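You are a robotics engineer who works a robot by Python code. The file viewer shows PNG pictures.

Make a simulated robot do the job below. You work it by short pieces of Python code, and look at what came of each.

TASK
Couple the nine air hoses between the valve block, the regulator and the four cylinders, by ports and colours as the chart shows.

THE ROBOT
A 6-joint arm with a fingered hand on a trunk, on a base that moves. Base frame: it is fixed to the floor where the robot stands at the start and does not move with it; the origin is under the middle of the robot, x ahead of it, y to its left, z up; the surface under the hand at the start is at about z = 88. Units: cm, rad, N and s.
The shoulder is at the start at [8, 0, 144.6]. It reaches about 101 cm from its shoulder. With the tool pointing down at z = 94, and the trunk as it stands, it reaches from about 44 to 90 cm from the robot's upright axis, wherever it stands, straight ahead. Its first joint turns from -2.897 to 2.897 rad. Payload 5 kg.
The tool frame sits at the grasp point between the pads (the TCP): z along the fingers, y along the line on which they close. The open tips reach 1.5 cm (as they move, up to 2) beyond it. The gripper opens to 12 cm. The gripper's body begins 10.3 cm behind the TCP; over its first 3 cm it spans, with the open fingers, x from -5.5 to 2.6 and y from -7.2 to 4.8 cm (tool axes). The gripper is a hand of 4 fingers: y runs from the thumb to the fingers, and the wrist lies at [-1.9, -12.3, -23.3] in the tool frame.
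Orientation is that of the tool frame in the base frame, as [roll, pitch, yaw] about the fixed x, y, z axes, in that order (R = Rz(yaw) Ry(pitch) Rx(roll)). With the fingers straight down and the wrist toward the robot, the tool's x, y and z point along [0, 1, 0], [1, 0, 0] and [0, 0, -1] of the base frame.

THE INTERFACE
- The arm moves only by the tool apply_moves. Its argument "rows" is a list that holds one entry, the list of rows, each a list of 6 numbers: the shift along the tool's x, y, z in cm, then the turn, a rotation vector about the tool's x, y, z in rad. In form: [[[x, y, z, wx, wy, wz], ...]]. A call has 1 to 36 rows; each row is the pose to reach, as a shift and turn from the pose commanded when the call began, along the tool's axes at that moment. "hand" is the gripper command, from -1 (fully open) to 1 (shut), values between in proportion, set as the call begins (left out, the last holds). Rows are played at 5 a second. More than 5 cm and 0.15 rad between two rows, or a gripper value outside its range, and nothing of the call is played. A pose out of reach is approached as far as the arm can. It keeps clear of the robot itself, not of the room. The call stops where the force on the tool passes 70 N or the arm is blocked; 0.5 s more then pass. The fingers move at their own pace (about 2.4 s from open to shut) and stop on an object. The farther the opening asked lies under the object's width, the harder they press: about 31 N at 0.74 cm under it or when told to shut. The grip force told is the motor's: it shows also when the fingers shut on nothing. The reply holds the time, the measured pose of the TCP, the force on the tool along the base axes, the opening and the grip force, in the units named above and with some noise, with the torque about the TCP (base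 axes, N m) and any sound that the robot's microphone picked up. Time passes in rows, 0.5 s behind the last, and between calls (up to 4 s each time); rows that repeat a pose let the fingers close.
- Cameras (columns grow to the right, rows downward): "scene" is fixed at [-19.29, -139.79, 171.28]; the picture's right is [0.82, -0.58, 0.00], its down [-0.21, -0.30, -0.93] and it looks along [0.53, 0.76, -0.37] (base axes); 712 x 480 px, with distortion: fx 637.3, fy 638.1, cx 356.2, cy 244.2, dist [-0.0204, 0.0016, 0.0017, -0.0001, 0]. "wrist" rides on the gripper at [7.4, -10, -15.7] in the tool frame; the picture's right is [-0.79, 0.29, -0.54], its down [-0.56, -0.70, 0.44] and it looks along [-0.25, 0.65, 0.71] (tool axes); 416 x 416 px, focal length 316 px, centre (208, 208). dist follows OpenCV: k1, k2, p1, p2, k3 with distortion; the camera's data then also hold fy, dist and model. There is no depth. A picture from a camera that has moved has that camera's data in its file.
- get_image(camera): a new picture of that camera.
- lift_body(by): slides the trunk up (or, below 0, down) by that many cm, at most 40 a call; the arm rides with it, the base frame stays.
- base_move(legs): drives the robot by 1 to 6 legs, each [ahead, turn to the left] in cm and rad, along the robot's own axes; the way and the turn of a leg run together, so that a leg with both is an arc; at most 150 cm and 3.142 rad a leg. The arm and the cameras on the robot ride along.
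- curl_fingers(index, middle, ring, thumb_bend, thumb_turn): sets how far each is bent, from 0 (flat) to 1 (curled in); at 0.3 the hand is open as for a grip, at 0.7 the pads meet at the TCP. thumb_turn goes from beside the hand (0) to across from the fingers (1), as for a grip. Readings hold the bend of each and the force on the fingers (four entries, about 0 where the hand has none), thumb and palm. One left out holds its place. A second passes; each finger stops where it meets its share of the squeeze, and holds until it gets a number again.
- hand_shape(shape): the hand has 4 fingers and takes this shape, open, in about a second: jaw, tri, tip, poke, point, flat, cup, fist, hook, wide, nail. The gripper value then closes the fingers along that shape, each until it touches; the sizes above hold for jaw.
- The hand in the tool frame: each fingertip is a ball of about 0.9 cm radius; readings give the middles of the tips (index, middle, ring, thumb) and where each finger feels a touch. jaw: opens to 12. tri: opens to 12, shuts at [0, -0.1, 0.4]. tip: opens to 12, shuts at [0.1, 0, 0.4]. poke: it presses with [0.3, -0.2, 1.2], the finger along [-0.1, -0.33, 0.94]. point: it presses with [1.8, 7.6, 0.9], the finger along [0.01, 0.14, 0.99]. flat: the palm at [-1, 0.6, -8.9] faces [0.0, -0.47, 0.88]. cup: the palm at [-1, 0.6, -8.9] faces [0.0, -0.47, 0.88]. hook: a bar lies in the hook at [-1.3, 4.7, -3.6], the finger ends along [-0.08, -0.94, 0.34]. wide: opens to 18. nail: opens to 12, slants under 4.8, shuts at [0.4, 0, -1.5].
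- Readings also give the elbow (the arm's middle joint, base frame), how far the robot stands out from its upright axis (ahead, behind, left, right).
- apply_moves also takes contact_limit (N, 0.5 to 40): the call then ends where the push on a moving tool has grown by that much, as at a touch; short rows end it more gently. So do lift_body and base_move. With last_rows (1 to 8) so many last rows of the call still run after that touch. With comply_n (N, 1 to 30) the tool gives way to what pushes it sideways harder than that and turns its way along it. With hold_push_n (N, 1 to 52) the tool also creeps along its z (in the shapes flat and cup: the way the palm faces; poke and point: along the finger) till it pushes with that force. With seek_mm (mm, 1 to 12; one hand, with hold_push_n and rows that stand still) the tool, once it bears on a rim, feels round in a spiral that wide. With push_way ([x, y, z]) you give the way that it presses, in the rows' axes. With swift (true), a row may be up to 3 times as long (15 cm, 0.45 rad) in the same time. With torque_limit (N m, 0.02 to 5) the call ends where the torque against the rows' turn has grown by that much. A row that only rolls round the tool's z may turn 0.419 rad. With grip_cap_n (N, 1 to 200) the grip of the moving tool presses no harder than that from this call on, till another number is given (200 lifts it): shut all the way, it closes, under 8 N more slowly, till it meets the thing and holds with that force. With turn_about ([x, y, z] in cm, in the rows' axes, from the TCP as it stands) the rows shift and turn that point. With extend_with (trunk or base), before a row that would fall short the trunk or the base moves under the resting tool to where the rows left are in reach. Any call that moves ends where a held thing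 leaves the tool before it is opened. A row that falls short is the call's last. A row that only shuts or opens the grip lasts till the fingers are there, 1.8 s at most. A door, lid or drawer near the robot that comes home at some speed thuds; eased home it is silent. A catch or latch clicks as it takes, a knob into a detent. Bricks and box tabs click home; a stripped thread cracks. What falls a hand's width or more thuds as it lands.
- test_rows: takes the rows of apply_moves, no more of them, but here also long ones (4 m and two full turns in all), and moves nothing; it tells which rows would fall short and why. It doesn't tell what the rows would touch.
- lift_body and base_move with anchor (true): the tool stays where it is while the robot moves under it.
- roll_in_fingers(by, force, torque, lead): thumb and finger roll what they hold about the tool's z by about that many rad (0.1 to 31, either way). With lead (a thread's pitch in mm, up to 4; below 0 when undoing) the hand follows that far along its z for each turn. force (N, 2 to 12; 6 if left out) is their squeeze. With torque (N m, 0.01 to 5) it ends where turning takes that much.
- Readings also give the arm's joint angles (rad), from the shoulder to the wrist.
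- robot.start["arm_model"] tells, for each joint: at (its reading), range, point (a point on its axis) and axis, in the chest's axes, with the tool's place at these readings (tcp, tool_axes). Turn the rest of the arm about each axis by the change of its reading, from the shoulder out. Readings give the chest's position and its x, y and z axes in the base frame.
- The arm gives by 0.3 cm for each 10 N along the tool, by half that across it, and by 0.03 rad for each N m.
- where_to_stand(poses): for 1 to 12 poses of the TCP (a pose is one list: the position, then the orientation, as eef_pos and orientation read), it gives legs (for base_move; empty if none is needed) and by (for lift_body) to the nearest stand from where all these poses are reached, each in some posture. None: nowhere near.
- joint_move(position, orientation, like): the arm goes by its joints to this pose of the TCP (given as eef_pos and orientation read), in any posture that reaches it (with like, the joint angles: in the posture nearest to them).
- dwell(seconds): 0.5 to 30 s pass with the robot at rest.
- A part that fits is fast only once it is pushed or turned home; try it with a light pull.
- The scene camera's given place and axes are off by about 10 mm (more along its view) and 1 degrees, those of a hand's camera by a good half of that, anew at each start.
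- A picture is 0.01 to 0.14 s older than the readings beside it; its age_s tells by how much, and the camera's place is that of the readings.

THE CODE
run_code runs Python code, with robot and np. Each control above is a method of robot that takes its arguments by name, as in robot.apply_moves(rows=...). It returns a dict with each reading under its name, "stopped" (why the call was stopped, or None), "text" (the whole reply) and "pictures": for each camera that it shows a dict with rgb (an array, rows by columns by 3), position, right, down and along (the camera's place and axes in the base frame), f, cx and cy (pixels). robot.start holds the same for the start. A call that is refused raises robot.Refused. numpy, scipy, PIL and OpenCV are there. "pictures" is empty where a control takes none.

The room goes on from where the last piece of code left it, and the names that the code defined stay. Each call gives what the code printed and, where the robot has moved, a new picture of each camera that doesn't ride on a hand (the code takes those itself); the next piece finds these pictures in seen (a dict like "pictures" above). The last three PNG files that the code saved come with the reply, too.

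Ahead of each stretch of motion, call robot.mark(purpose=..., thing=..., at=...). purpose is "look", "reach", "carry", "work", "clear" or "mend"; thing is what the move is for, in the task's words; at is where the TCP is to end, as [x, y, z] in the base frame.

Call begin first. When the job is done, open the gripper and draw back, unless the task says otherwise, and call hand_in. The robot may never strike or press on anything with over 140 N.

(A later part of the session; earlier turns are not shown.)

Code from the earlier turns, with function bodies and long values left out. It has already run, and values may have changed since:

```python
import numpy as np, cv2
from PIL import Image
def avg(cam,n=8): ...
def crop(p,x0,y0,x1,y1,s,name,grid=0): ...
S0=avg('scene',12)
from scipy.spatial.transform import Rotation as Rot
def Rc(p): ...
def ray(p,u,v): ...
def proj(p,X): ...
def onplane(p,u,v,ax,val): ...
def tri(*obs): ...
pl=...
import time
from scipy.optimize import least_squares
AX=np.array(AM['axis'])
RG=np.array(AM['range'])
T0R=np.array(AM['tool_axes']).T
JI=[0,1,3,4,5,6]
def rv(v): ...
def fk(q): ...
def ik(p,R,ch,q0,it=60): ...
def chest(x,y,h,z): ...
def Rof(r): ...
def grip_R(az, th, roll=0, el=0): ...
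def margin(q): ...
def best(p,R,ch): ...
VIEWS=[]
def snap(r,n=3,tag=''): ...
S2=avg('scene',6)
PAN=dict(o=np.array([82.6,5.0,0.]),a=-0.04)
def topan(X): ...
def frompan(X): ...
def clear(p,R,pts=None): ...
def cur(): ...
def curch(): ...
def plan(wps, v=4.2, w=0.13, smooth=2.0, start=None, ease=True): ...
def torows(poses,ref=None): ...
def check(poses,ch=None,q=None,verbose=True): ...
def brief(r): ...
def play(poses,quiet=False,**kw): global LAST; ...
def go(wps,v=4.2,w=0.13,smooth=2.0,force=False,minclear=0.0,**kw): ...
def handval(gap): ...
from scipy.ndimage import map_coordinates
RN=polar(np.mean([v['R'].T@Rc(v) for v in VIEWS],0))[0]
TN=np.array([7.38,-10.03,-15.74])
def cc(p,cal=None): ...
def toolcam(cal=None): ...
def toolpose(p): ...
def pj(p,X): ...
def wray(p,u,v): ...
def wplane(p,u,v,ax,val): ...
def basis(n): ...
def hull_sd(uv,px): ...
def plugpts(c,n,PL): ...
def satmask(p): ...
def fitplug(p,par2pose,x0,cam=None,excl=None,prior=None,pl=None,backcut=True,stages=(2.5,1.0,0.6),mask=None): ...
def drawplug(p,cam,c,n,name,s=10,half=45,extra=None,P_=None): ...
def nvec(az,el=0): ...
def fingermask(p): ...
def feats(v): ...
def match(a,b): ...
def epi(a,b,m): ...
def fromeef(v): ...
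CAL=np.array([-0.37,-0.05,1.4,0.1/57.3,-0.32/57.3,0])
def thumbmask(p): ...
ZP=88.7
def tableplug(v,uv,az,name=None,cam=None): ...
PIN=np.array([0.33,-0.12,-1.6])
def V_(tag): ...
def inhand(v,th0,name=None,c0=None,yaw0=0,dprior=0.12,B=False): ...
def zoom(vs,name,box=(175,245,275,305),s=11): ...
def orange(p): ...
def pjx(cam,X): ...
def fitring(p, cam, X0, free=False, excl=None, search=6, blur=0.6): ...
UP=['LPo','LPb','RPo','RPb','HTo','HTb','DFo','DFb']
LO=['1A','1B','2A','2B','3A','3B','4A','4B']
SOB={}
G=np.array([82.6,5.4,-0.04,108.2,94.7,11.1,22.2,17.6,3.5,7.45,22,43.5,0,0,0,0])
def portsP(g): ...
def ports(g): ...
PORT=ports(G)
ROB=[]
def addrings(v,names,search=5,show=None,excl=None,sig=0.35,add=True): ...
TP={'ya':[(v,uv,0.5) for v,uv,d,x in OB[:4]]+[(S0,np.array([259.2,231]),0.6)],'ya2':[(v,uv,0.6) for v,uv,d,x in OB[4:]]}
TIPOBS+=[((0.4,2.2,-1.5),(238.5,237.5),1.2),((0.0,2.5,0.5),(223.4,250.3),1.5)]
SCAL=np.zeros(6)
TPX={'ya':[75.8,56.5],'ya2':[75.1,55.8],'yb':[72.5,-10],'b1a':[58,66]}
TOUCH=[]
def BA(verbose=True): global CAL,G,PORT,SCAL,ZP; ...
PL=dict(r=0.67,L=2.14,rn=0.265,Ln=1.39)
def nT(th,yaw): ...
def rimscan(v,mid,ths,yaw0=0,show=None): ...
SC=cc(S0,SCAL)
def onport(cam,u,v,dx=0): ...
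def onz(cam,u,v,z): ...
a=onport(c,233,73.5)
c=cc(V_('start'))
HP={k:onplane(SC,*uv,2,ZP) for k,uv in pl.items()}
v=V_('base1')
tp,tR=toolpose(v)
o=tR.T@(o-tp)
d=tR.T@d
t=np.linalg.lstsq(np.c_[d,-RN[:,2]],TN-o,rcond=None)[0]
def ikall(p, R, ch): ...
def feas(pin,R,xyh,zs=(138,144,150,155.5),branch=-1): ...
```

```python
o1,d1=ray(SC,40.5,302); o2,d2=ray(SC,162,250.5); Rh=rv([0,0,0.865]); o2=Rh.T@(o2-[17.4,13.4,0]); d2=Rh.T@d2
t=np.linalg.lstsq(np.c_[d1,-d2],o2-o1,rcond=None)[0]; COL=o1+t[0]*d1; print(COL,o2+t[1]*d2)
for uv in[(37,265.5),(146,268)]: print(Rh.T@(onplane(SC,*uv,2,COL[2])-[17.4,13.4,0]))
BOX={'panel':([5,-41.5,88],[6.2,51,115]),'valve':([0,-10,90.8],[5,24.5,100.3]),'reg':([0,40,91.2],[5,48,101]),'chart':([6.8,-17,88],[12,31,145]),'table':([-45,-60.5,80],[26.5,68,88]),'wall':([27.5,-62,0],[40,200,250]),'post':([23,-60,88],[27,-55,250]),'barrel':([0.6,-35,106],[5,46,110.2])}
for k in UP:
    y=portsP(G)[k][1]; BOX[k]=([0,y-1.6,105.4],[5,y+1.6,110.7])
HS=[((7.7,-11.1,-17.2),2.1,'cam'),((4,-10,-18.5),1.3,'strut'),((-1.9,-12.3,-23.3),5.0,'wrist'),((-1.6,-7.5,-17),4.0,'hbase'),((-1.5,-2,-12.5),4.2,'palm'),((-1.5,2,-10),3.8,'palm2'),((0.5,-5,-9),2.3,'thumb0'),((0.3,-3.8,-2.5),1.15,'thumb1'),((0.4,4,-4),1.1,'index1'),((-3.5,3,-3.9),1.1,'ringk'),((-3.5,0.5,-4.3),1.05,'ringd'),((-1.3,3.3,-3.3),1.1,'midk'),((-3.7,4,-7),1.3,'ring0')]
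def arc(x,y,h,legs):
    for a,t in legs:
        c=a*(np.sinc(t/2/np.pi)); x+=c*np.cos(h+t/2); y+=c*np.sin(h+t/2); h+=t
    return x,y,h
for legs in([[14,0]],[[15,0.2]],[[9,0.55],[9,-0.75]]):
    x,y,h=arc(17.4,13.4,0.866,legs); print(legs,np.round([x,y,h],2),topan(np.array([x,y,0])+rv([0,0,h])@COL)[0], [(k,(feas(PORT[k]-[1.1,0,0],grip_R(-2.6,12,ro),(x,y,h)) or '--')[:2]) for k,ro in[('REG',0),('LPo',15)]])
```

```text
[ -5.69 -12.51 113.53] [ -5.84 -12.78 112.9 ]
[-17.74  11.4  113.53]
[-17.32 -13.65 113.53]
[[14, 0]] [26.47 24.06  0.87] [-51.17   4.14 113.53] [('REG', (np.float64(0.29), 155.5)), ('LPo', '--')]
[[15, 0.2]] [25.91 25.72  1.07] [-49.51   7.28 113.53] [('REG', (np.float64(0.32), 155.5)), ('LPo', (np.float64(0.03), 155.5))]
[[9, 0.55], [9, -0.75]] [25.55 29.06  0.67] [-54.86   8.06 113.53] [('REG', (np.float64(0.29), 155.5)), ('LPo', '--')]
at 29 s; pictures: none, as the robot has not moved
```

```python
xyh=arc(17.4,13.4,0.866,[[13,0.1]]); print(xyh)
def show(nm,pin,R,z=155.5,xyh_=None):
    print(nm,[(round(m,2),q[JI].round(2).tolist()) for m,q,P in ikall(np.array(pin,float)-R@PIN,R,chest(*(xyh_ or xyh),z))])
for k,th,ro in[('REG',12,0),('LPo',15,0),('LPo',15,15),('LPo',15,30),('LPo',25,15),('LPb',15,15),('RPo',15,15),('P',15,33),('4B',15,33),('DFb',15,15)]: show(f'{k} {th} {ro}',PORT[k]-[1.1,0,0],grip_R(-2.6,th,ro))
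for xy,az in[((65,20),-65),((65,0),-75),((46,-11),-90),((52,0),-90),((56,-40),-90),((70,34),90),((47,56),90),((58,66),85)]: show(f'{xy} {az}',[*xy,88.9],grip_R(az,15,0))
```

```text
(np.float64(25.313671879803493), np.float64(23.706939942656916), 0.966)
REG 12 0 [(np.float64(0.33), [0.39, 0.54, 0.9, -0.63, -1.68, 2.27]), (np.float64(0.33), [0.39, 0.54, 0.9, 2.51, 1.68, -0.87])]
LPo 15 0 [(np.float64(0.02), [0.36, 0.51, 1.33, -0.72, -1.98, 2.05]), (np.float64(0.02), [0.36, 0.51, 1.33, 2.42, 1.98, -1.09])]
LPo 15 15 [(np.float64(0.05), [0.45, 0.45, 1.52, -0.49, -1.95, 2.06]), (np.float64(0.05), [0.45, 0.45, 1.52, 2.66, 1.95, -1.08])]
LPo 15 30 [(np.float64(0.11), [0.55, 0.38, 1.65, -0.23, -1.9, 2.09])]
LPo 25 15 [(np.float64(0.16), [0.4, 0.37, 1.59, -0.57, -1.85, 2.18]), (np.float64(0.16), [0.4, 0.37, 1.59, 2.57, 1.85, -0.96])]
LPb 15 15 [(np.float64(0.07), [0.64, 0.33, 1.71, -0.48, -1.93, 1.86]), (np.float64(0.07), [0.64, 0.33, 1.71, 2.66, 1.93, -1.28])]
RPo 15 15 [(np.float64(0.14), [0.87, 0.26, 1.81, -0.44, -1.87, 1.65]), (np.float64(0.14), [0.87, 0.26, 1.81, 2.7, 1.87, -1.49])]
P 15 33 [(np.float64(0.51), [1.04, 0.19, 1.52, -0.08, -1.5, 1.69])]
4B 15 33 [(np.float64(0.65), [1.62, 0.46, 1.12, 0.05, -1.36, 1.11])]
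DFb 15 15 [(np.float64(0.73), [1.84, 0.86, 0.76, -0.11, -1.19, 0.88])]
(65, 20) -65 [(np.float64(0.0), [0.92, 0.14, 1.36, -0.48, -2.0, 2.75]), (np.float64(0.0), [0.92, 0.14, 1.36, 2.66, 2.0, -0.39])]
(65, 0) -75 [(np.float64(0.2), [1.38, 0.3, 1.13, -0.58, -1.8, 2.53]), (np.float64(0.2), [1.38, 0.3, 1.13, 2.56, 1.8, -0.61])]
(46, -11) -90 [(np.float64(0.27), [1.83, 0.16, 1.33, -0.65, -1.74, 2.33]), (np.float64(0.27), [1.83, 0.16, 1.33, 2.5, 1.74, -0.81])]
(52, 0) -90 [(np.float64(0.09), [1.55, 0.09, 1.42, -0.56, -1.92, 2.57]), (np.float64(0.09), [1.55, 0.09, 1.42, 2.58, 1.92, -0.58])]
(56, -40) -90 []
(70, 34) 90 [(np.float64(0.82), [1.11, -0.23, 1.75, 0.38, -0.92, -0.19]), (np.float64(0.05), [1.11, -0.23, 1.75, -2.77, 0.92, 2.95])]
(47, 56) 90 [(np.float64(0.66), [-0.33, -0.46, 1.91, -0.63, -1.1, 1.58]), (np.float64(0.35), [-0.33, -0.46, 1.91, 2.51, 1.1, -1.56])]
(58, 66) 85 [(np.float64(0.91), [-0.12, -0.12, 1.65, -0.56, -1.1, 1.41]), (np.float64(0.28), [-0.12, -0.12, 1.65, 2.58, 1.1, -1.73])]
at 29 s; pictures: none, as the robot has not moved
```

```python
PS=[(k,PORT[k]-[1.1,0,0],grip_R(-2.6,th,ro)) for k,th,ro in[('REG',12,0),('LPo',15,15),('RPo',15,15),('P',15,33),('2B',15,33),('4B',15,33)]]+[(f'{xy}{az}',[*xy,88.9],grip_R(az,15,0)) for xy,az in[((65,18),-65),((65,0),-75),((52,0),-90),((60,-15),-80),((47,56),90),((58,22),88)]]
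print([p[0] for p in PS])
for legs in([[13,0.1]],[[9,0.4]],[[14,0.7]],[[0,0.5],[16,-0.3]],[[0,0.6],[22,-0.4]],[[0,0.7],[26,-0.6]]):
    s=arc(17.4,13.4,0.866,legs); print(legs,np.round(s,2),round(topan(np.array([s[0],s[1],0])+rv([0,0,s[2]])@COL)[0][0],1),[float((feas(p,R,s,zs=(146,151,155.5)) or [-1])[0]) for _,p,R in PS])
```

```text
['REG', 'LPo', 'RPo', 'P', '2B', '4B', '(65, 18)-65', '(65, 0)-75', '(52, 0)-90', '(60, -15)-80', '(47, 56)90', '(58, 22)88']
[[13, 0.1]] [25.31 23.71  0.97] -51.1 [0.33, 0.05, 0.14, 0.51, 0.55, 0.65, 0.03, 0.2, 0.09, 0.4, 0.66, 0.71]
[[9, 0.4]] [21.72 21.23  1.27] -51.6 [0.36, 0.16, 0.19, 0.57, 0.61, 0.74, 0.06, 0.24, 0.07, 0.45, 0.71, 0.77]
[[14, 0.7]] [22.16 26.26  1.57] -49.2 [0.4, 0.19, 0.25, 0.61, 0.69, 0.67, 0.14, 0.36, 0.15, 0.3, 0.66, 0.6]
[[0, 0.5], [16, -0.3]] [22.94 28.35  1.07] -52.6 [0.39, 0.11, 0.21, 0.55, 0.62, 0.74, 0.11, 0.31, 0.15, 0.42, 0.61, 0.75]
[[0, 0.6], [22, -0.4]] [23.96 34.25  1.07] -51.8 [0.38, 0.11, 0.24, 0.56, 0.65, 0.69, 0.18, 0.42, 0.25, 0.41, 0.48, 0.66]
[[0, 0.7], [26, -0.6]] [25.09 37.83  0.97] -52.0 [0.37, 0.1, 0.25, 0.55, 0.65, 0.6, 0.21, 0.47, 0.3, 0.49, 0.4, 0.59]
at 29 s; pictures: none, as the robot has not moved
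```

```python
robot.mark(purpose="carry",thing="yellow hose",at=[84,49,92])
r=robot.lift_body(by=10.8); LAST=r; brief(r)
r=robot.base_move(legs=[[0,0.25],[16,0.41]],anchor=True); LAST=r; brief(r); print(r['robot x, y, heading'],r['chest position'],r['joint angles'],r['finger forces'],r['fingertips'])
W=snap(r,6,'y_up'); crop(W,0,0,416,416,2.4,'b.png',50); zoom([V_('nail5'),W],'a.png',s=8)
```

```text
t 30.8 pos [75.25, 55.78, 101.65] F [0.6, -0.8, 0.2] M [-0.02, -0.04, 0.03] gap 0.55 grip 7.7 chestz 155.4 stopped: None | touch: [[0.41, 0.41, -1.33], -, -, [0.29, -0.92, -1.41]]
t 37.3 pos [75.38, 55.9, 101.89] F [-0.1, -0.5, -0.1] M [0.0, 0.01, 0.01] gap 0.56 grip 7.6 chestz 155.45 stopped: None | touch: [[0.39, 0.43, -1.32], -, -, [0.3, -0.93, -1.41]]
[21.29, 29.31, 1.523] [21.58, 29.0, 155.45] [1.269, 0.11, 0.0, 1.803, 0.065, -1.175, 0.307] [7.3, 0.0, 0.0, 0.0, 7.2, 0.0] [[0.45, 0.98, -1.43], [-0.99, -0.21, -6.86], [-3.3, -0.51, -7.8], [0.36, -1.55, -1.7]]
at 38 s; pictures: scene, b.png, a.png
```

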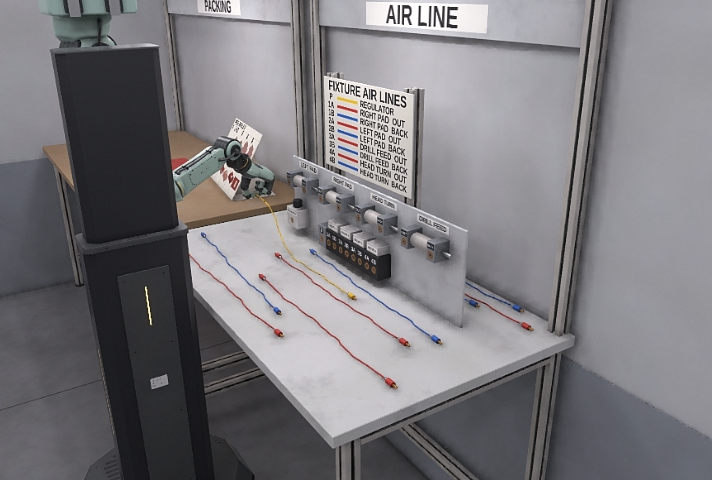

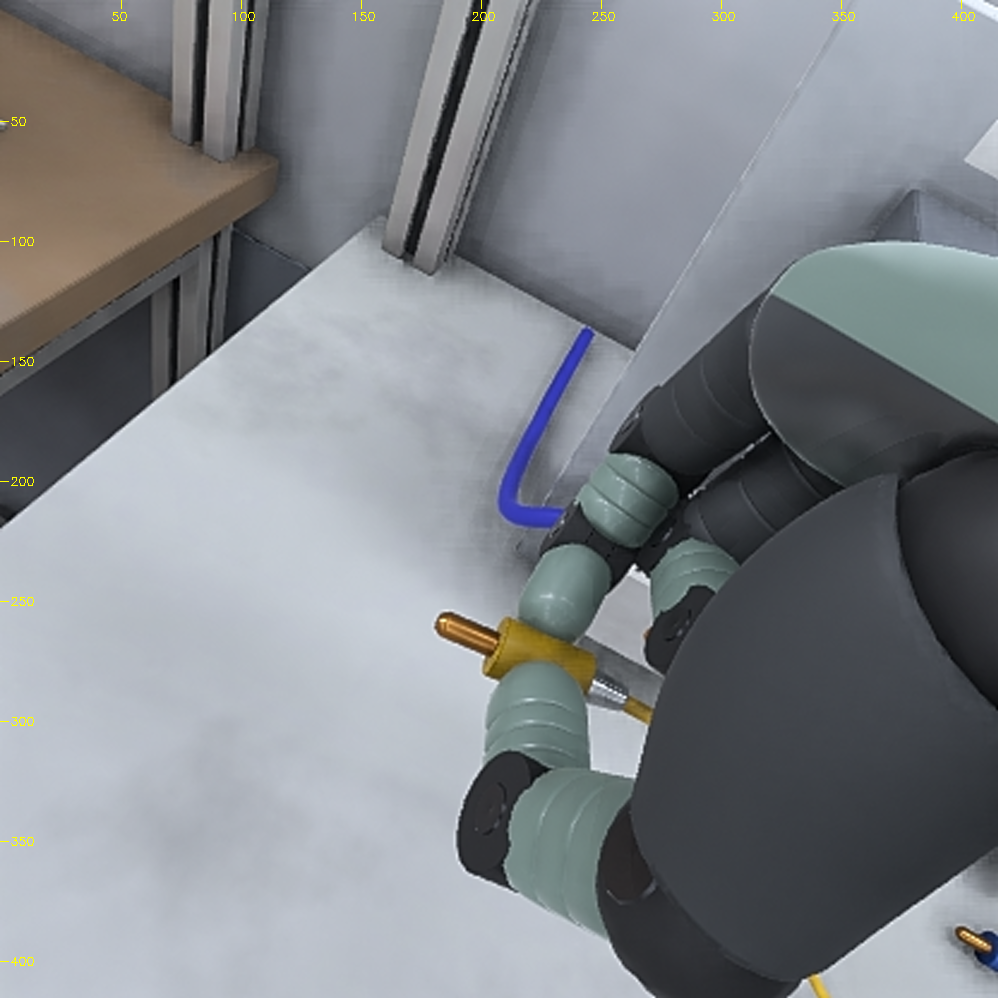

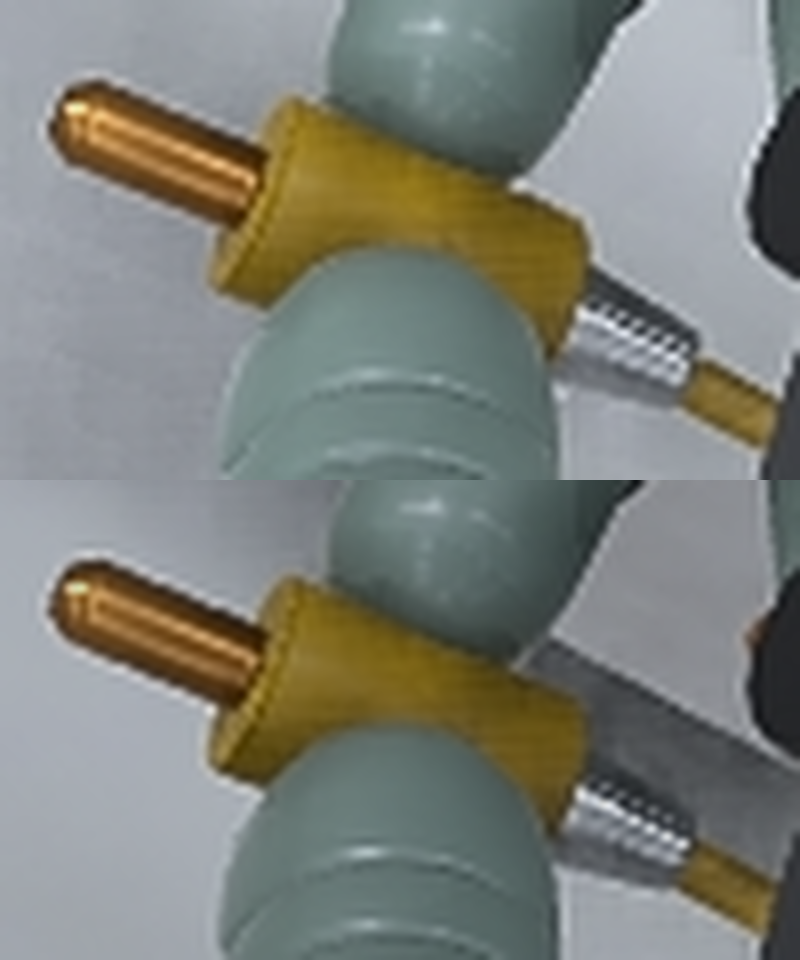

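```python
from scipy.linalg import solve_banded
NS=30; SEG=2.17
def rope0(a,b): return np.c_[np.linspace(a[:2],b[:2],NS+1),np.full(NS+1,88.3)]
def ropesim(X,traj,Lb=4.5,mu=0.6,dt=0.004,settle=0.5,tailm=3.0,obst=True):
    # X[0] is the held end; traj: list of (point, nipple direction), 0.2 s apart
    X=X.copy(); V=np.zeros_like(X); m=np.ones(NS+1); m[-1]=tailm; w=1/m; w[:2]=0; g=981.; EI=Lb**3*g/SEG**4
    T=[(X[0].copy(),(X[0]-X[1])/np.linalg.norm(X[0]-X[1]))]+list(traj); T+= [T[-1]]*int(settle/0.2); k=int(0.2/dt); tails=[]
    for (a,na),(b,nb) in zip(T[:-1],T[1:]):
        for i in range(k):
            f=(i+1)/k; D=X[:-2]-2*X[1:-1]+X[2:]; F=np.zeros_like(X); F[:-2]-=EI*D; F[1:-1]+=2*EI*D; F[2:]-=EI*D
            V+=dt*(F*w[:,None]+[0,0,-g]); V*=1-2.0*dt
            on=(X[:,2]<88.31)&(V[:,2]<0); nn=-V[on,2]; V[on,2]=0; sp=np.linalg.norm(V[on,:2],axis=1)+1e-9; V[on,:2]*=np.clip(1-mu*nn/sp,0,1)[:,None]
            Y=X+dt*V; n=na*(1-f)+nb*f; n/=np.linalg.norm(n); Y[0]=a*(1-f)+b*f; Y[1]=Y[0]-SEG*n
            for it in range(2):
                E=Y[2:]-Y[1:-1]; l=np.linalg.norm(E,axis=1); E/=l[:,None]; ab=np.zeros((3,NS-1)); ab[1]=w[1:-1]+w[2:]+1e-6; o=-w[2:-1]*(E[:-1]*E[1:]).sum(1); ab[0,1:]=o; ab[2,:-1]=o
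                lam=solve_banded((1,1),ab,l-SEG); Y[1:-1]+=(w[1:-1]*lam)[:,None]*E; Y[2:]-=(w[2:]*lam)[:,None]*E
            Y[:,2]=np.maximum(Y[:,2],88.3); V=(Y-X)/dt; X=Y
        tails.append(X[-1].copy())
    return X,np.array(tails)
def tailpose(X): d=X[-1]-X[-2]; return X[-1].round(1),round(float(np.degrees(np.arctan2(d[1],d[0]))))
def line(a,b,n,n0,n1=None): n1=n0 if n1 is None else n1; return [(np.array(a)+(np.array(b)-np.array(a))*(i+1)/n,nvec(np.radians(n0+(n1-n0)*(i+1)/n))) for i in range(n)]
X=rope0(np.array([75.1,54.7]),np.array([72.96,-10.3]))
t0=time.time(); X1,_=ropesim(X,line([75.1,54.7,88.7],[75.1,54.7,103.2],8,91)); print(time.time()-t0,tailpose(X1),onplane(SC,352,296,2,ZP))
S=avg('scene',4); im=cv2.resize(S['rgb'][170:330,230:400].astype(np.uint8),None,fx=6,fy=6,interpolation=cv2.INTER_CUBIC)
for uv in proj(SC,X1): cv2.circle(im,tuple(((uv-[230,170])*6).astype(int).tolist()),2,(0,0,0),-1)
Image.fromarray(im).save('a.png')
for far,azf in(([48,55,112],130),([45,42,118],135),([45,30,125],140),([42,45,105],130),([40,30,110],140)):
    tr=line(X1[0],far,9,91,91)+line(far,[76,49,94],12,91,-3)+line([76,49,94],[83,49,93.4],3,-3); X2,tl=ropesim(X1,tr); print(far,tailpose(X2))
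```

```text
0.21956610679626465 (array([73.1, -4.8, 88.3]), -92) [73.34 -5.59 88.69]
[48, 55, 112] (array([72.7,  7. , 88.3]), -75)
[45, 42, 118] (array([72.8,  2.6, 88.3]), -71)
[45, 30, 125] (array([72.7,  0.1, 88.3]), -63)
[42, 45, 105] (array([73.3, -1. , 88.3]), -87)
[40, 30, 110] (array([73.2, -3.1, 88.3]), -92)
at 38 s; pictures: a.png
```

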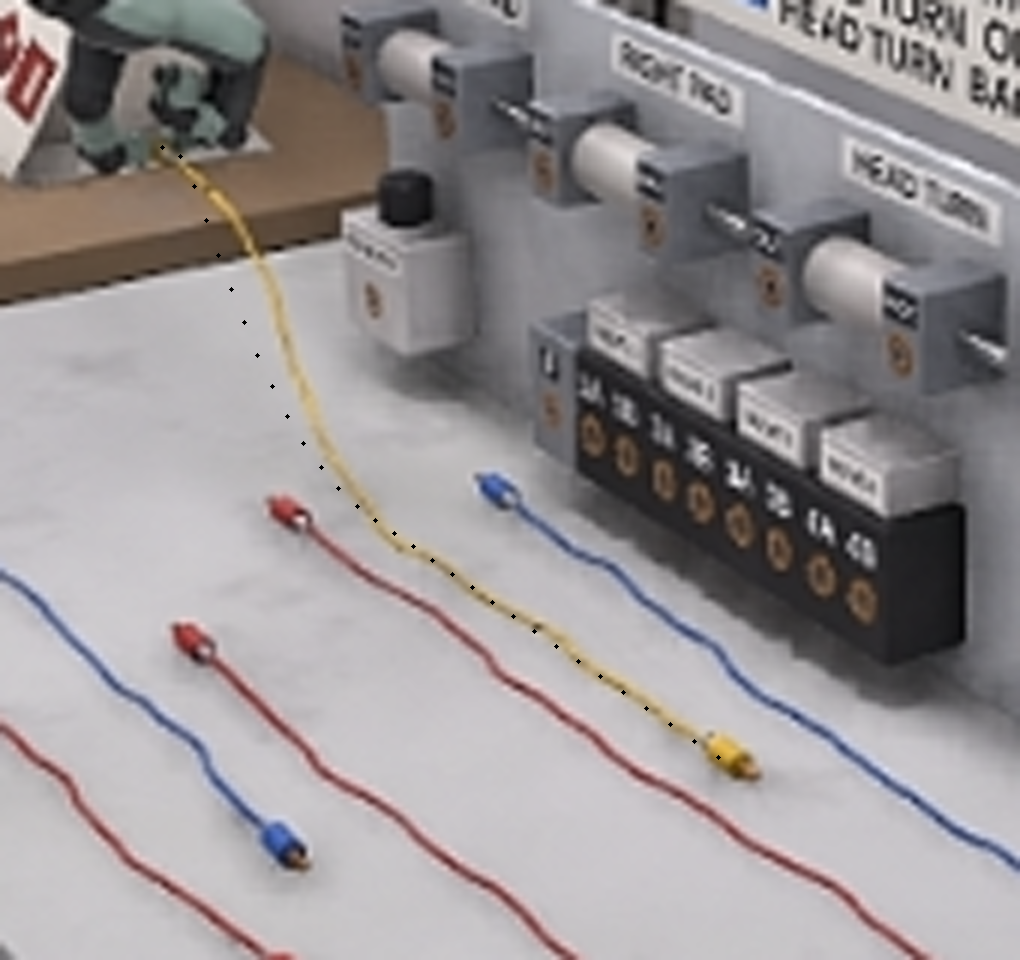

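```python
def tcp_for(pin,R,PINv=None): return np.array(pin,float)-R@(PIN if PINv is None else PINv)
PIN=np.array([0.4,-0.35,-1.3])
ch=curch()
for pos in([55,10,140],[55,10,148],[52,25,140],[50,0,135],[58,-5,145],[60,20,150]):
    out=[]
    for az in(-30,0,45,90):
        for el in(0,30,55):
            R=grip_R(az,10,0,el); s=[x for x in ikall(tcp_for(pos,R),R,ch) if x[1][5]<0]
            if s: out.append((az,el,round(float(s[0][0]),2)))
    print(pos,out)
X1,_=ropesim(X,line([75.1,54.7,88.7],[75.1,54.7,103.2],8,91),Lb=5.5,tailm=4)
for far in([55,10,140],[55,10,146],[52,25,140],[52,20,144],[50,8,138],[48,15,140],[58,0,148]):
    tr=line(X1[0],far,15,91,0)+line(far,far,2,0)+line(far,[72,45,100],14,0,-3)+line([72,45,100],[83,49,93.4],4,-3); X2,tl=ropesim(X1,tr,Lb=5.5,tailm=4); print(far,tailpose(X2),tl[:,2].max().round(1),X2[::5,:2].round().tolist())
```

```text
[55, 10, 140] [(45, 55, 0.05)]
[55, 10, 148] [(45, 55, 0.05)]
[52, 25, 140] []
[50, 0, 135] []
[58, -5, 145] [(-30, 55, 0.08), (0, 55, 0.13), (45, 55, 0.02)]
[60, 20, 150] [(90, 55, 0.02)]
[55, 10, 140] (array([70.6, -1.7, 88.3]), -35) 88.3 [[83.0, 49.0], [75.0, 45.0], [69.0, 36.0], [63.0, 27.0], [60.0, 16.0], [63.0, 6.0], [71.0, -2.0]]
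[55, 10, 146] (array([66.4,  2.1, 88.3]), -29) 88.3 [[83.0, 49.0], [74.0, 46.0], [67.0, 38.0], [60.0, 29.0], [56.0, 19.0], [58.0, 9.0], [66.0, 2.0]]
[52, 25, 140] (array([66.4,  9.1, 88.3]), -40) 88.3 [[83.0, 49.0], [73.0, 47.0], [64.0, 42.0], [56.0, 36.0], [53.0, 25.0], [58.0, 16.0], [66.0, 9.0]]
[52, 20, 144] (array([64.6,  9. , 88.3]), -36) 88.3 [[83.0, 49.0], [74.0, 47.0], [64.0, 41.0], [56.0, 35.0], [52.0, 25.0], [56.0, 16.0], [65.0, 9.0]]
[50, 8, 138] (array([69.3, -1.3, 88.3]), -31) 88.3 [[83.0, 49.0], [75.0, 45.0], [69.0, 36.0], [63.0, 27.0], [60.0, 16.0], [61.0, 6.0], [69.0, -1.0]]
[48, 15, 140] (array([64.7,  4.4, 88.3]), -26) 88.3 [[83.0, 49.0], [74.0, 46.0], [66.0, 39.0], [59.0, 31.0], [54.0, 21.0], [56.0, 11.0], [65.0, 4.0]]
[58, 0, 148] (array([67.7, -2.8, 88.3]), -38) 88.3 [[83.0, 49.0], [75.0, 45.0], [69.0, 36.0], [64.0, 26.0], [60.0, 16.0], [61.0, 5.0], [68.0, -3.0]]
at 38 s; pictures: none, as the robot has not moved
```

```python
def simpath(X,poses,th=10,**kw):
    n=nT(np.radians(th),0); return ropesim(X,[(p+R@PIN-1.1*(R@n),R@n) for p,R in poses],Lb=5.5,tailm=4,**kw)
def wp(pin,az,th=15,roll=0,el=0): R=grip_R(az,th,roll,el); return (tcp_for(pin,R),R)
wps=[wp([64,42,118],55,15,-28),wp([52,21,143],10,15,-52),wp([57,28,128],10,15,-40),wp([67,42,105],15,12,-12),wp([74,48,95.5],18,10,0)]
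ps=plan(wps,v=4.4,smooth=1.6); ok,worst,q=check(ps); X2,tl=simpath(X1,ps); print(tailpose(X2),X2[::5,:2].round().tolist())
print(robot.test_rows(rows=[torows(ps)])['text'])
```

```text
check n=29 ikerr=0.333 jointmargin=(np.float64(0.0), 3, 8) maxstep=0.15 clear=(6.2, 'ring0', 'LPo', 0) q=[ 1.08  0.23  0.    1.46 -0.66 -1.61  1.71]
(array([67.6,  6.2, 88.3]), -35) [[73.0, 48.0], [64.0, 45.0], [55.0, 40.0], [50.0, 31.0], [52.0, 21.0], [59.0, 12.0], [68.0, 6.0]]
would fall short: row 9, 10, 11, 12, 13, 14, 15, 16, 17 (row 9: joint 3 at its end (1 is at the shoulder); short by 2.1 cm and 0.052 rad; another posture of the arm reaches the last pose; with extend_with the robot looks for a place from which the rows are in reach)
fingertips at the last pose, as now bent (base frame): [[74.4, 46.8, 95.6], [71.7, 47.2, 100.7], [69.4, 46.8, 101.2], [73.4, 49.2, 95.8]]
at 38 s; pictures: scene
```

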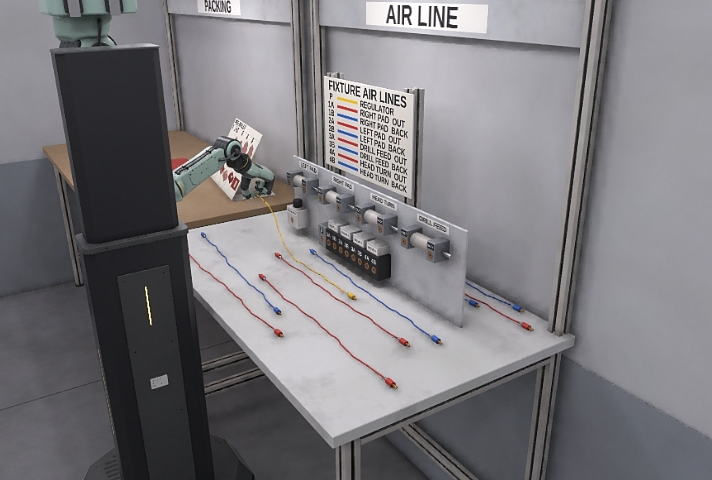

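```python
def bestR(pin,Ra,Rb,ch=None,minm=0.12,azs=range(-75,106,15),rolls=range(-70,31,20),els=(0,20,40)):
    ch=ch or curch(); c=[]
    for az in azs:
        for ro in rolls:
            for el in els:
                R=grip_R(az,15,ro,el); c.append((Rot.from_matrix(R@Ra.T).magnitude()+Rot.from_matrix(R@Rb.T).magnitude(),az,ro,el,R))
    c.sort(key=lambda x:x[0])
    for cost,az,ro,el,R in c:
        s=[x for x in ikall(tcp_for(pin,R),R,ch) if x[1][5]<0 and x[0]>minm]
        if s: return round(cost,2),az,ro,el,round(float(s[0][0]),2),s[0][1][JI].round(2)
Ra=cur()[1]; Rb=grip_R(18,10,0)
for far in([52,21,143],[52,10,143],[48,5,140],[45,10,136],[55,5,146],[44,0,134],[58,15,148]):
    b=bestR(far,Ra,Rb); 
    if b is None: print(far,None); continue
    ps=plan([wp(far,b[1],15,b[2],b[3]),wp([74,48,95.5],18,10,0)],v=4.4,smooth=1.6); print(far,b); check(ps); print('   ',tailpose(simpath(X1,ps)[0]))
```

```text
[52, 21, 143] (2.41, 105, -30, 40, 0.14, array([ 2.72,  0.36,  2.3 ,  1.77, -1.84,  0.45]))
check n=28 ikerr=0.023 jointmargin=(np.float64(0.0), 3, 17) maxstep=0.27 clear=(5.7, 'ring0', 'LPo', 0) q=[ 1.08  0.23  0.    1.46 -0.66 -1.61  1.71]
    (array([72.2, -0.1, 88.3]), -45)
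[52, 10, 143] (3.39, -30, -50, 0, 0.2, array([ 1.6 ,  0.33,  2.36, -1.77, -1.71,  0.61]))
check n=34 ikerr=0.072 jointmargin=(np.float64(0.0), 5, 22) maxstep=0.14 clear=(5.8, 'palm2', 'LPo', 0) q=[ 1.08  0.23  0.    1.46 -0.66 -1.61  1.71]
    (array([69.1,  1.7, 88.3]), -26)
[48, 5, 140] (3.39, -30, -50, 0, 0.13, array([ 1.77,  0.2 ,  2.43, -1.62, -1.64,  0.68]))
check n=34 ikerr=0.016 jointmargin=(np.float64(0.0), 5, 24) maxstep=0.13 clear=(6.0, 'palm2', 'LPo', 0) q=[ 1.08  0.23  0.    1.46 -0.66 -1.61  1.71]
    (array([69.4, -0.4, 88.3]), -19)
[45, 10, 136] (3.73, -30, -70, 0, 0.22, array([ 1.62, -0.13,  2.34, -1.94, -1.55,  0.99]))
check n=34 ikerr=0.027 jointmargin=(np.float64(0.0), 5, 24) maxstep=0.15 clear=(6.0, 'palm2', 'LPo', 0) q=[ 1.08  0.23  0.    1.46 -0.66 -1.61  1.71]
    (array([69.5,  1.1, 88.3]), -25)
[55, 5, 146] (3.37, -30, -30, 20, 0.15, array([ 1.77,  0.52,  2.41, -1.45, -1.83,  0.81]))
check n=35 ikerr=0.009 jointmargin=(np.float64(0.0), 3, 11) maxstep=0.12 clear=(5.8, 'palm2', 'LPo', 0) q=[ 1.08  0.23  0.    1.46 -0.66 -1.61  1.71]
    (array([71.2, -1.6, 88.3]), -26)
[44, 0, 134] (3.19, 15, -70, 20, 0.13, array([ 2.53, -0.44,  2.43, -1.31, -0.2 ,  1.68]))
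check n=34 ikerr=0.000 jointmargin=(np.float64(0.05), 3, 10) maxstep=0.21 clear=(6.2, 'ring0', 'LPo', 0) q=[ 1.08  0.23  0.    1.46 -0.66 -1.61  1.71]
    (array([71.7, -3.3, 88.3]), -20)
[58, 15, 148] (1.93, 90, -30, 20, 0.18, array([ 2.67,  0.6 ,  2.34,  1.42, -1.82,  0.38]))
check n=30 ikerr=0.094 jointmargin=(np.float64(0.0), 3, 17) maxstep=0.23 clear=(5.4, 'ring0', 'LPo', 0) q=[ 1.08  0.23  0.    1.46 -0.66 -1.61  1.71]
    (array([72.6, -2. , 88.3]), -43)
at 38 s; pictures: none, as the robot has not moved
```

```python
t0=time.time()
for far in([42,15,120],[42,5,122],[42,10,128],[38,10,120],[36,5,115],[45,5,128],[48,10,132],[40,20,125],[45,15,130],[38,-5,122],[34,0,118]):
    b=bestR(far,Ra,Rb,minm=0.15)
    if b is None: print(far,None); continue
    ps=plan([wp(far,b[1],15,b[2],b[3]),wp([74,48,95.5],18,10,0)],v=4.4,smooth=1.0); ok,worst,q=check(ps,verbose=False); print(far,b[:5],len(ps),ok,worst,tailpose(simpath(X1,ps)[0]))
print(time.time()-t0)
```

```text
[42, 15, 120] (2.66, 15, -50, 20, 0.16) 27 True (6.5, 'palm2', 'LPo', 0) (array([73.2, -3.7, 88.3]), -88)
[42, 5, 122] (2.66, 15, -50, 20, 0.16) 30 True (6.3, 'palm2', 'LPo', 0) (array([73.2, -4.6, 88.3]), -77)
[42, 10, 128] (3.19, 15, -70, 20, 0.19) 30 True (6.4, 'palm2', 'LPo', 0) (array([72.5, -2.7, 88.3]), -47)
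[38, 10, 120] (2.96, 0, -50, 20, 0.18) 30 True (6.4, 'palm2', 'LPo', 0) (array([73. , -3.2, 88.3]), -69)
[36, 5, 115] (2.67, 0, -50, 0, 0.26) 31 True (6.3, 'palm2', 'LPo', 0) (array([73.1, -3.9, 88.3]), -71)
[45, 5, 128] (2.94, 15, -70, 0, 0.17) 31 True (6.2, 'palm2', 'LPo', 0) (array([72.8, -3.8, 88.3]), -47)
[48, 10, 132] (3.11, 45, -70, 40, 0.17) 29 False (6.2, 'ring0', 'LPo', 0) (array([73.1, -4.2, 88.3]), -70)
[40, 20, 125] (2.51, 60, -50, 40, 0.16) 26 False (6.6, 'palm2', 'LPo', 0) (array([73. , -2.8, 88.3]), -70)
[45, 15, 130] (3.11, 45, -70, 40, 0.17) 28 True (6.4, 'ring0', 'LPo', 0) (array([73. , -3.2, 88.3]), -68)
[38, -5, 122] (2.67, 0, -50, 0, 0.18) 35 True (6.1, 'palm2', 'LPo', 0) (array([72.6, -3.9, 88.3]), -33)
[34, 0, 118] (3.0, -15, -50, 0, 0.23) 33 True (6.3, 'palm2', 'LPo', 0) (array([72.5, -3.1, 88.3]), -43)
56.10613703727722
at 38 s; pictures: none, as the robot has not moved
```

```python
r=go([wp([74,48.5,96],22,10,0)]); print(r['finger forces'])
W=snap(r,5,'reg10'); 
for k in('REG','LPo'): print(k,pj(cc(W),PORT[k]))
addrings(W,['REG'],search=6,show='b.png'); print(toolpose(W)[0])
```

```text
check n=11 ikerr=0.000 jointmargin=(np.float64(0.43), 5, 10) maxstep=0.16 clear=(4.8, 'palm2', 'LPo', 0) q=[ 1.07  0.21  0.    1.49 -0.66 -1.58  1.65]
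t 40.2 pos [73.89, 48.17, 94.67] F [0.2, 0.4, 0.9] M [-0.01, 0.0, 0.0] gap 0.52 grip 8.2 chestz 155.45 stopped: None | touch: [[0.59, 0.34, -1.23], -, -, [0.3, -0.93, -1.48]] ; joints allow a turn about the tool's z of: [1.571, -4.363]
[9.0, 0.0, 0.0, 0.1, 8.8, 0.0]
REG [[ 70.97 166.24]]
LPo [[  71.04 -137.4 ]]
REG [ 74.41 165.56] d [ 3.44 -0.68] amp [1.06] e 0.082 1.0
[73.98 47.91 94.71]
at 40 s; pictures: scene, b.png
```

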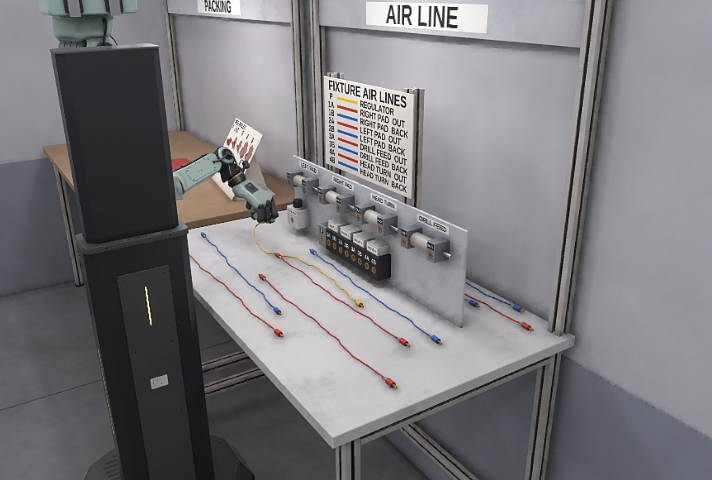

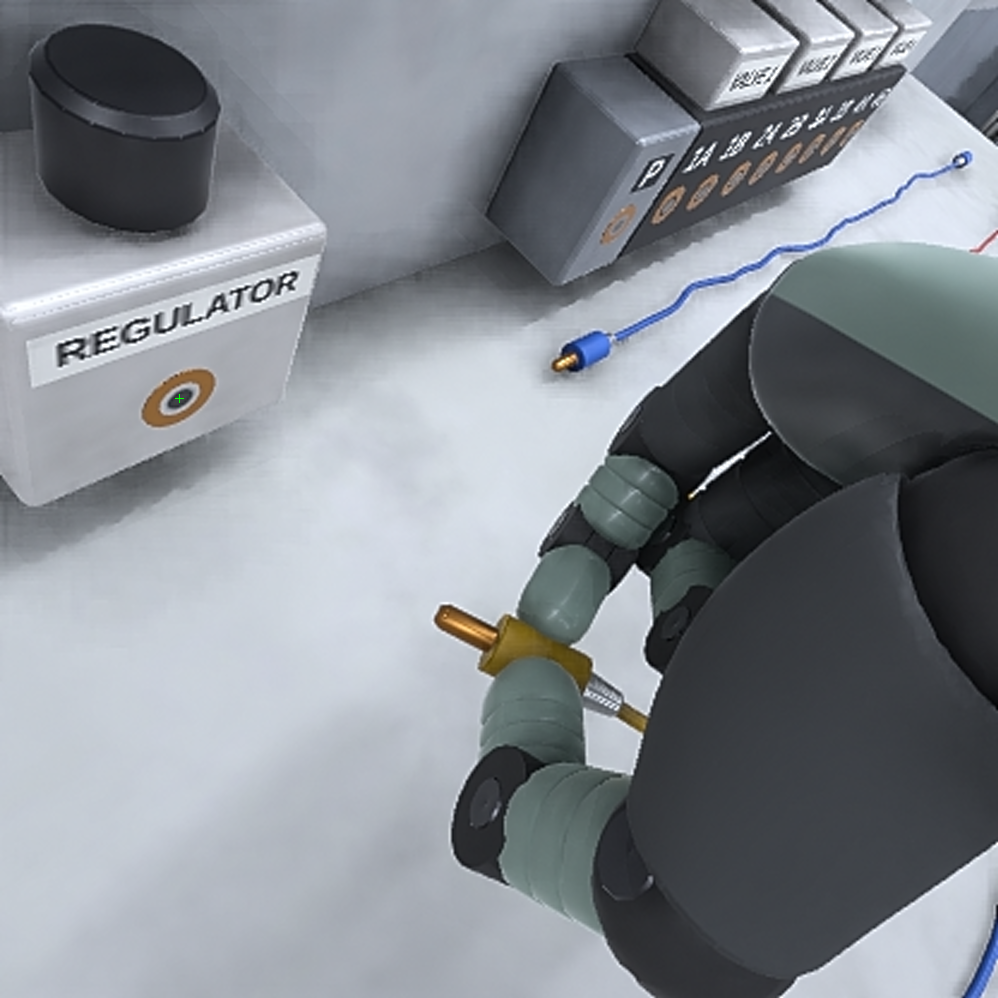

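```python
for v in VIEWS: v.setdefault('stand',0 if v['tag']=='start' else 1)
V_('y_up')['stand']=2; W['stand']=2; STAND=2
_snap=snap
def snap(r,n=3,tag=''):
    p=_snap(r,n,tag); p['stand']=STAND; return p
addrings(W,['P','1A','1B'],search=4,sig=0.5)
c_,a_=tableplug(W,(244,146),88); TP['b2a']=[(W,pj(cc(W),c_)[0],0.6),(S0,np.array([312,251]),0.6)]; TPX['b2a']=c_[:2]
TP['ya2']=TP['ya2'][1:]
SOFF={}
def shifted(v,d):
    if d is None: return v
    R=rv([0,0,d[2]]); o=np.array([80,20,0.]); q=dict(v); q['position']=R@(v['position']-o)+o+[d[0],d[1],0]; q['right'],q['down'],q['along']=(R@Rc(v)).T; return q
FOC=315.8
def BA(verbose=True,sstand=(0.25,0.25,0.004),freef=False):
    # the map is kept in the frame of the present stand
    global CAL,SCAL,G,PORT,ZP,FOC
    tk=list(TP); st=sorted({v['stand'] for v,_,_,_ in ROB}|{v['stand'] for k in tk for v,_,_ in TP[k] if 'stand' in v}); st=[s for s in st if s!=STAND]; n0=30+2*len(tk)
    def res(x,parts=False):
        cal,sc,g,zp,f=x[:6],x[6:12],x[12:28],x[28],x[29]; P=ports(g); S=cc(S0,sc); tc=toolcam(cal); tc['f']=f; cams={}; so={s:x[n0+3*i:n0+3*i+3] for i,s in enumerate(st)}
        def C(v):
            if id(v) not in cams: cams[id(v)]=cc(shifted(v,so.get(v['stand'])),cal); cams[id(v)]['f']=f
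            return cams[id(v)]
        r={}
        r['ring']=np.concatenate([(pj(C(v),P[k])[0]-uv)/s for v,k,uv,s in ROB])
        r['scene']=((pjx(S,np.array([P[k] for k in SOB]))+0.5-np.array(list(SOB.values())))/0.3).ravel()
        r['tp']=np.concatenate([((proj(S,[*x[30+2*i:32+2*i],zp])[0] if 'dist' in v else pj(C(v),[*x[30+2*i:32+2*i],zp])[0])-uv)/s for i,k in enumerate(tk) for v,uv,s in TP[k]])
        r['tip']=np.concatenate([(pj(tc,T)[0]-uv)/s for T,uv,s in TIPOBS])
        r['prior']=np.r_[cal[:3]/[0.45,0.45,0.9],cal[3:]/0.008,sc[:3]/[0.8,0.8,1.5],sc[3:]/0.015,g[12:]/[0.1,0.1,0.1,0.1],(zp-88.68)/0.08,(f-315.8)/(6 if freef else 0.01)]
        r['stand']=(x[n0:].reshape(-1,3)/sstand).ravel()
        if TOUCH: r['touch']=np.concatenate([(P[k]-X)/s for k,X,s in TOUCH])
        return r if parts else np.concatenate(list(r.values()))
    o=least_squares(res,np.r_[CAL,SCAL,G,ZP,FOC,np.ravel([TPX[k] for k in tk]),np.ravel([SOFF.get(s,np.zeros(3)) for s in st])],loss='soft_l1',f_scale=1.5,x_scale='jac'); x=o.x
    sd=np.sqrt(np.diag(np.linalg.inv(o.jac.T@o.jac))); u=[1,1,1,57.3,57.3,57.3]
    if not freef:
        CAL,SCAL,G,ZP=x[:6],x[6:12],x[12:28],x[28]; PORT=ports(G); PAN['o']=np.array([G[0],G[1],0]); PAN['a']=G[2]
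        for i,k in enumerate(tk): TPX[k]=x[30+2*i:32+2*i]
        for i,s in enumerate(st): SOFF[s]=x[n0+3*i:n0+3*i+3]
    if verbose:
        print('CAL',x[:6]*u,'+-',sd[:6]*u,'f',round(x[29],1),'cost',round(o.cost,1),'\nG',x[12:28],'yaw',round(np.degrees(x[14]),2),'\n +-',sd[12:28],'ZP',round(x[28],2),'stands',(x[n0:].reshape(-1,3)*[1,1,57.3]).round(2).tolist())
        print({k:round(float(np.sqrt(np.mean(a**2))),2) for k,a in res(x,True).items()})
    return res(x,True)
BA(freef=True); rr=BA(); print(rr['ring'].reshape(-1,2).T); print(PORT['REG'],PORT['P'])
rimscan(W,np.array([0.42,-0.3,-1.33]),[5,10,15,20,25]); zoom([V_('y_up'),W],'a.png',s=8); print(W['tips'])
```

```text
P [257.22  93.24] d [ 1.89 -1.14] amp [0.67] e 0.053 1.0
1A [277.6   84.72] d [ 1.94 -1.54] amp [0.82] e 0.12 1.0
1B [285.51  79.11] d [-4.47 -1.55] amp [0.36] e 0.181 1.0
plug [81.73 29.   88.69] az 85.9 err 0.176
CAL [-0.47 -0.13  1.49 -0.08 -0.02 -0.02] +- [0.09 0.07 0.29 0.16 0.22 0.18] f 319.0 cost 36.3 
G [ 83.23   5.01  -0.05 107.14  93.45  11.19  22.51  17.86   3.56   7.48  22.23  43.89   0.05   0.02  -0.03  -0.08] yaw -2.63 
 +- [0.14 0.17 0.   0.12 0.12 0.07 0.09 0.08 0.04 0.02 0.13 0.15 0.05 0.07 0.07 0.06] ZP 88.72 stands [[-0.05, -0.14, 0.08], [0.01, -0.18, 0.02]]
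{'ring': 1.91, 'scene': 0.53, 'tp': 1.07, 'tip': 0.6, 'prior': 0.68, 'stand': 0.4}
CAL [-0.49 -0.13  1.79 -0.11  0.06  0.07] +- [0.09 0.07 0.18 0.17 0.22 0.18] f 315.8 cost 37.2 
G [ 83.19   4.93  -0.05 107.16  93.46  11.21  22.52  17.9    3.57   7.49  22.27  43.94   0.04   0.02  -0.03  -0.07] yaw -2.63 
 +- [0.15 0.17 0.   0.12 0.12 0.07 0.09 0.08 0.04 0.02 0.13 0.15 0.05 0.08 0.07 0.06] ZP 88.73 stands [[-0.11, -0.22, 0.19], [0.03, -0.22, 0.01]]
{'ring': 1.86, 'scene': 0.53, 'tp': 1.04, 'tip': 0.61, 'prior': 0.72, 'stand': 0.64}
[[-0.01  0.16 -0.21 -0.34  0.24  0.01  0.51 -0.13 -0.07 -0.19  0.08  0.23 -0.11 -0.18 -2.11 10.2 ]
 [ 0.4   0.05 -0.52  0.13  0.31 -0.    0.05 -0.32  0.45 -0.41 -0.48  0.4  -0.16 -0.17  0.28  0.38]]
[85.22 48.82 93.43] [84.19 27.18 93.46]
(5, np.float64(-1.9), array([ 0.46, -0.41, -1.23]), 0.1827, np.float64(0.25), np.float64(3.2))
(10, np.float64(1.2), array([ 0.45, -0.41, -1.24]), 0.1619, np.float64(1.25), np.float64(39.3))
(15, np.float64(4.2), array([ 0.46, -0.41, -1.23]), 0.1582, np.float64(-0.5), np.float64(39.5))
(20, np.float64(7.2), array([ 0.47, -0.41, -1.23]), 0.1568, np.float64(1.25), np.float64(34.2))
(25, np.float64(9.9), array([ 0.47, -0.4 , -1.23]), 0.1601, np.float64(0.5), np.float64(44.4))
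[[ 0.45  0.98 -1.43]
 [-0.99 -0.21 -6.86]
 [-3.3  -0.51 -7.8 ]
 [ 0.46 -1.56 -1.73]]
at 40 s; pictures: a.png
```

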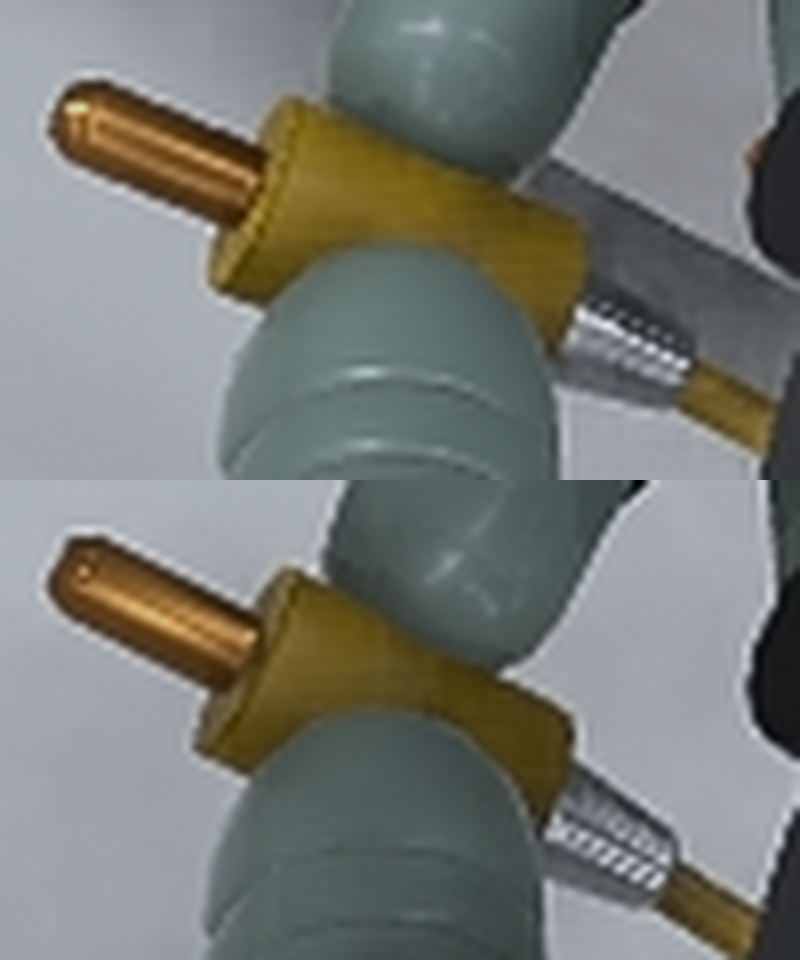

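```python
ROB=[o for o in ROB if not(o[0] is W and o[1]=='1B')]; rr=BA(False)
def fingermask(p):
    im=p['rgb']; g=(im[...,1]>1.05*im[...,0]+2)&(im[...,1]>0.97*im[...,2])&(im[...,2]>0.6*im[...,1]); return cv2.dilate(g.astype(np.uint8),np.ones((3,3),np.uint8))>0
def handplug(v,name=None,th0=10,verbose=False,zc=-1.3):
    cam=toolcam(); t=v['tips']; mid=np.array([0.43,(t[0][1]+t[3][1])/2-0.05,zc]); d=mid-cam['position']; d/=np.linalg.norm(d); ex=thumbmask(v); lum=v['rgb'].max(2)
    def fit(th,x,st):
        pp=lambda x:(np.array(x[:3]),nT(np.radians(th),x[3]))
        x,e=fitplug(v,pp,x,cam=cam,excl=ex,prior=lambda x:np.array([(x[:3]-mid)@d/0.03]),stages=st); return x,e,*pp(x)
    x,e,c,n=fit(th0+5,np.r_[mid,0],(2.5,1.0,0.6)); sc=[]
    ths=np.arange(-2,36,2.5)
    for th in ths:
        n_=nT(np.radians(th),x[3]+np.radians(th-th0-5)*0.58); w=-(d-(d@n_)*n_); w/=np.linalg.norm(w); s=np.cross(n_,w); a=np.radians(np.linspace(-45,50,21))
        rim=c+n_*PL['L']/2+0.69*(np.outer(np.cos(a),w)+np.outer(np.sin(a),s)); uv=pj(cam,rim); e2=pj(cam,c+n_)[0]-pj(cam,c)[0]; e2/=np.linalg.norm(e2)
        pr=[map_coordinates(lum,(uv+o*e2)[:,::-1].T,order=3).mean() for o in(-1,0,1)]; sc.append((pr[0]+pr[2]-2*pr[1])/pr[1])
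    sc=np.array(sc); k=int(np.clip(sc.argmax(),1,len(sc)-2)); thr=ths[k]+2.5*0.5*(sc[k-1]-sc[k+1])/(sc[k-1]-2*sc[k]+sc[k+1]); th=thr-5.3
    x1,e1,c1,n1=fit(thr,x,(0.8,0.6)); tip=c1+n1*(PL['L']/2+PL['Ln'])
    # keep the tip's pixel, slide it along its ray to the tilt found from the rim
    dt=tip-cam['position']; dt/=np.linalg.norm(dt); ts=np.linspace(-1,1,401); T=tip+np.outer(ts,dt); N=T-c1; A=np.degrees(np.arctan2(N[:,2],N[:,0])); tip=T[np.abs(A-th).argmin()]; n=(tip-c1)/np.linalg.norm(tip-c1)
    if name: drawplug(v,cam,c1,n,name,s=7,half=50,extra=[tip])
    print('in hand: centre',c1,'theta',round(th,1),'yaw',round(np.degrees(np.arcsin(n[1])),1),'tip',tip,'len',round(np.linalg.norm(tip-c1),2),'err',round(e1,3),'rim',round(sc.max(),2))
    if verbose: print(sc)
    return c1,n,tip
HC,HN,HT=handplug(W,verbose=True)
def insR(n,roll,thmin=0):
    th=np.degrees(np.arctan2(n[2],n[0])); yaw=np.arcsin(n[1]); R=grip_R(np.degrees(G[2]),max(th,thmin),roll)
    ax=np.array([-np.sin(np.radians(th)),0,np.cos(np.radians(th))]); return R@rv(-yaw*ax)
NP=nvec(G[2]); Ri=insR(HN,0,10); print(Ri@HN,NP)
tg=PORT['REG']-1.2*NP-Ri@HT
robot.mark(purpose="carry",thing="yellow hose",at=list(tg+2.6*NP))
r=go([(tg-1.5*NP,Ri),(tg,Ri)],v=3,hand=1.0,grip_cap_n=28); print(r['finger forces'])
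W=snap(r,5,'reg1'); HC,HN,HT=handplug(W); tp,tR=toolpose(W); print('tip-port',topan(tp+tR@HT)[0]-topan(PORT['REG'])[0],'dir',tR@HN,'eef-cam',W['eef']-tp)
im=cv2.resize(W['rgb'][170:330,110:300].astype(np.uint8),None,fx=5,fy=5,interpolation=cv2.INTER_CUBIC); cv2.drawMarker(im,tuple(((pj(cc(W),PORT['REG'])[0]-[110,170]+.5)*5).astype(int).tolist()),(0,255,0),cv2.MARKER_CROSS,10,1); Image.fromarray(im).save('a.png')
```

```text
in hand: centre [ 0.46 -0.4  -1.24] theta 24.6 yaw 9.8 tip [ 2.61  0.01 -0.25] len 2.4 err 0.162 rim 0.38
[ 0.01 -0.01 -0.01  0.03 -0.12 -0.12  0.38  0.01 -0.18 -0.02 -0.02  0.1   0.34  0.38  0.26  0.12]
[ 1.   -0.05 -0.  ] [ 1.   -0.05  0.  ]
check n=5 ikerr=0.000 jointmargin=(np.float64(0.46), 5, 0) maxstep=0.16 clear=(3.0, 'index1', 'reg', 4) q=[ 1.08  0.37  0.    1.12 -0.76 -1.39  2.14]
t 41.7 pos [81.67, 48.48, 91.93] F [0.2, 0.2, 0.2] M [0.04, -0.02, -0.01] gap 0.29 grip 12.0 chestz 155.45 stopped: None | touch: [[0.45, 0.34, -1.21], -, -, [0.43, -0.89, -1.18]] ; joints allow a turn about the tool's z of: [1.222, -1.396]
[18.1, 0.0, 0.1, 0.1, 17.5, 0.0]
in hand: centre [ 0.51 -0.44 -1.24] theta 21.7 yaw 8.4 tip [ 2.73 -0.09 -0.35] len 2.41 err 0.125 rim 0.49
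tip-port [-1.2  -0.12  0.08] dir [ 1.   -0.02  0.05] eef-cam [-0.01  0.11 -0.13]
at 42 s; pictures: scene, a.png
```

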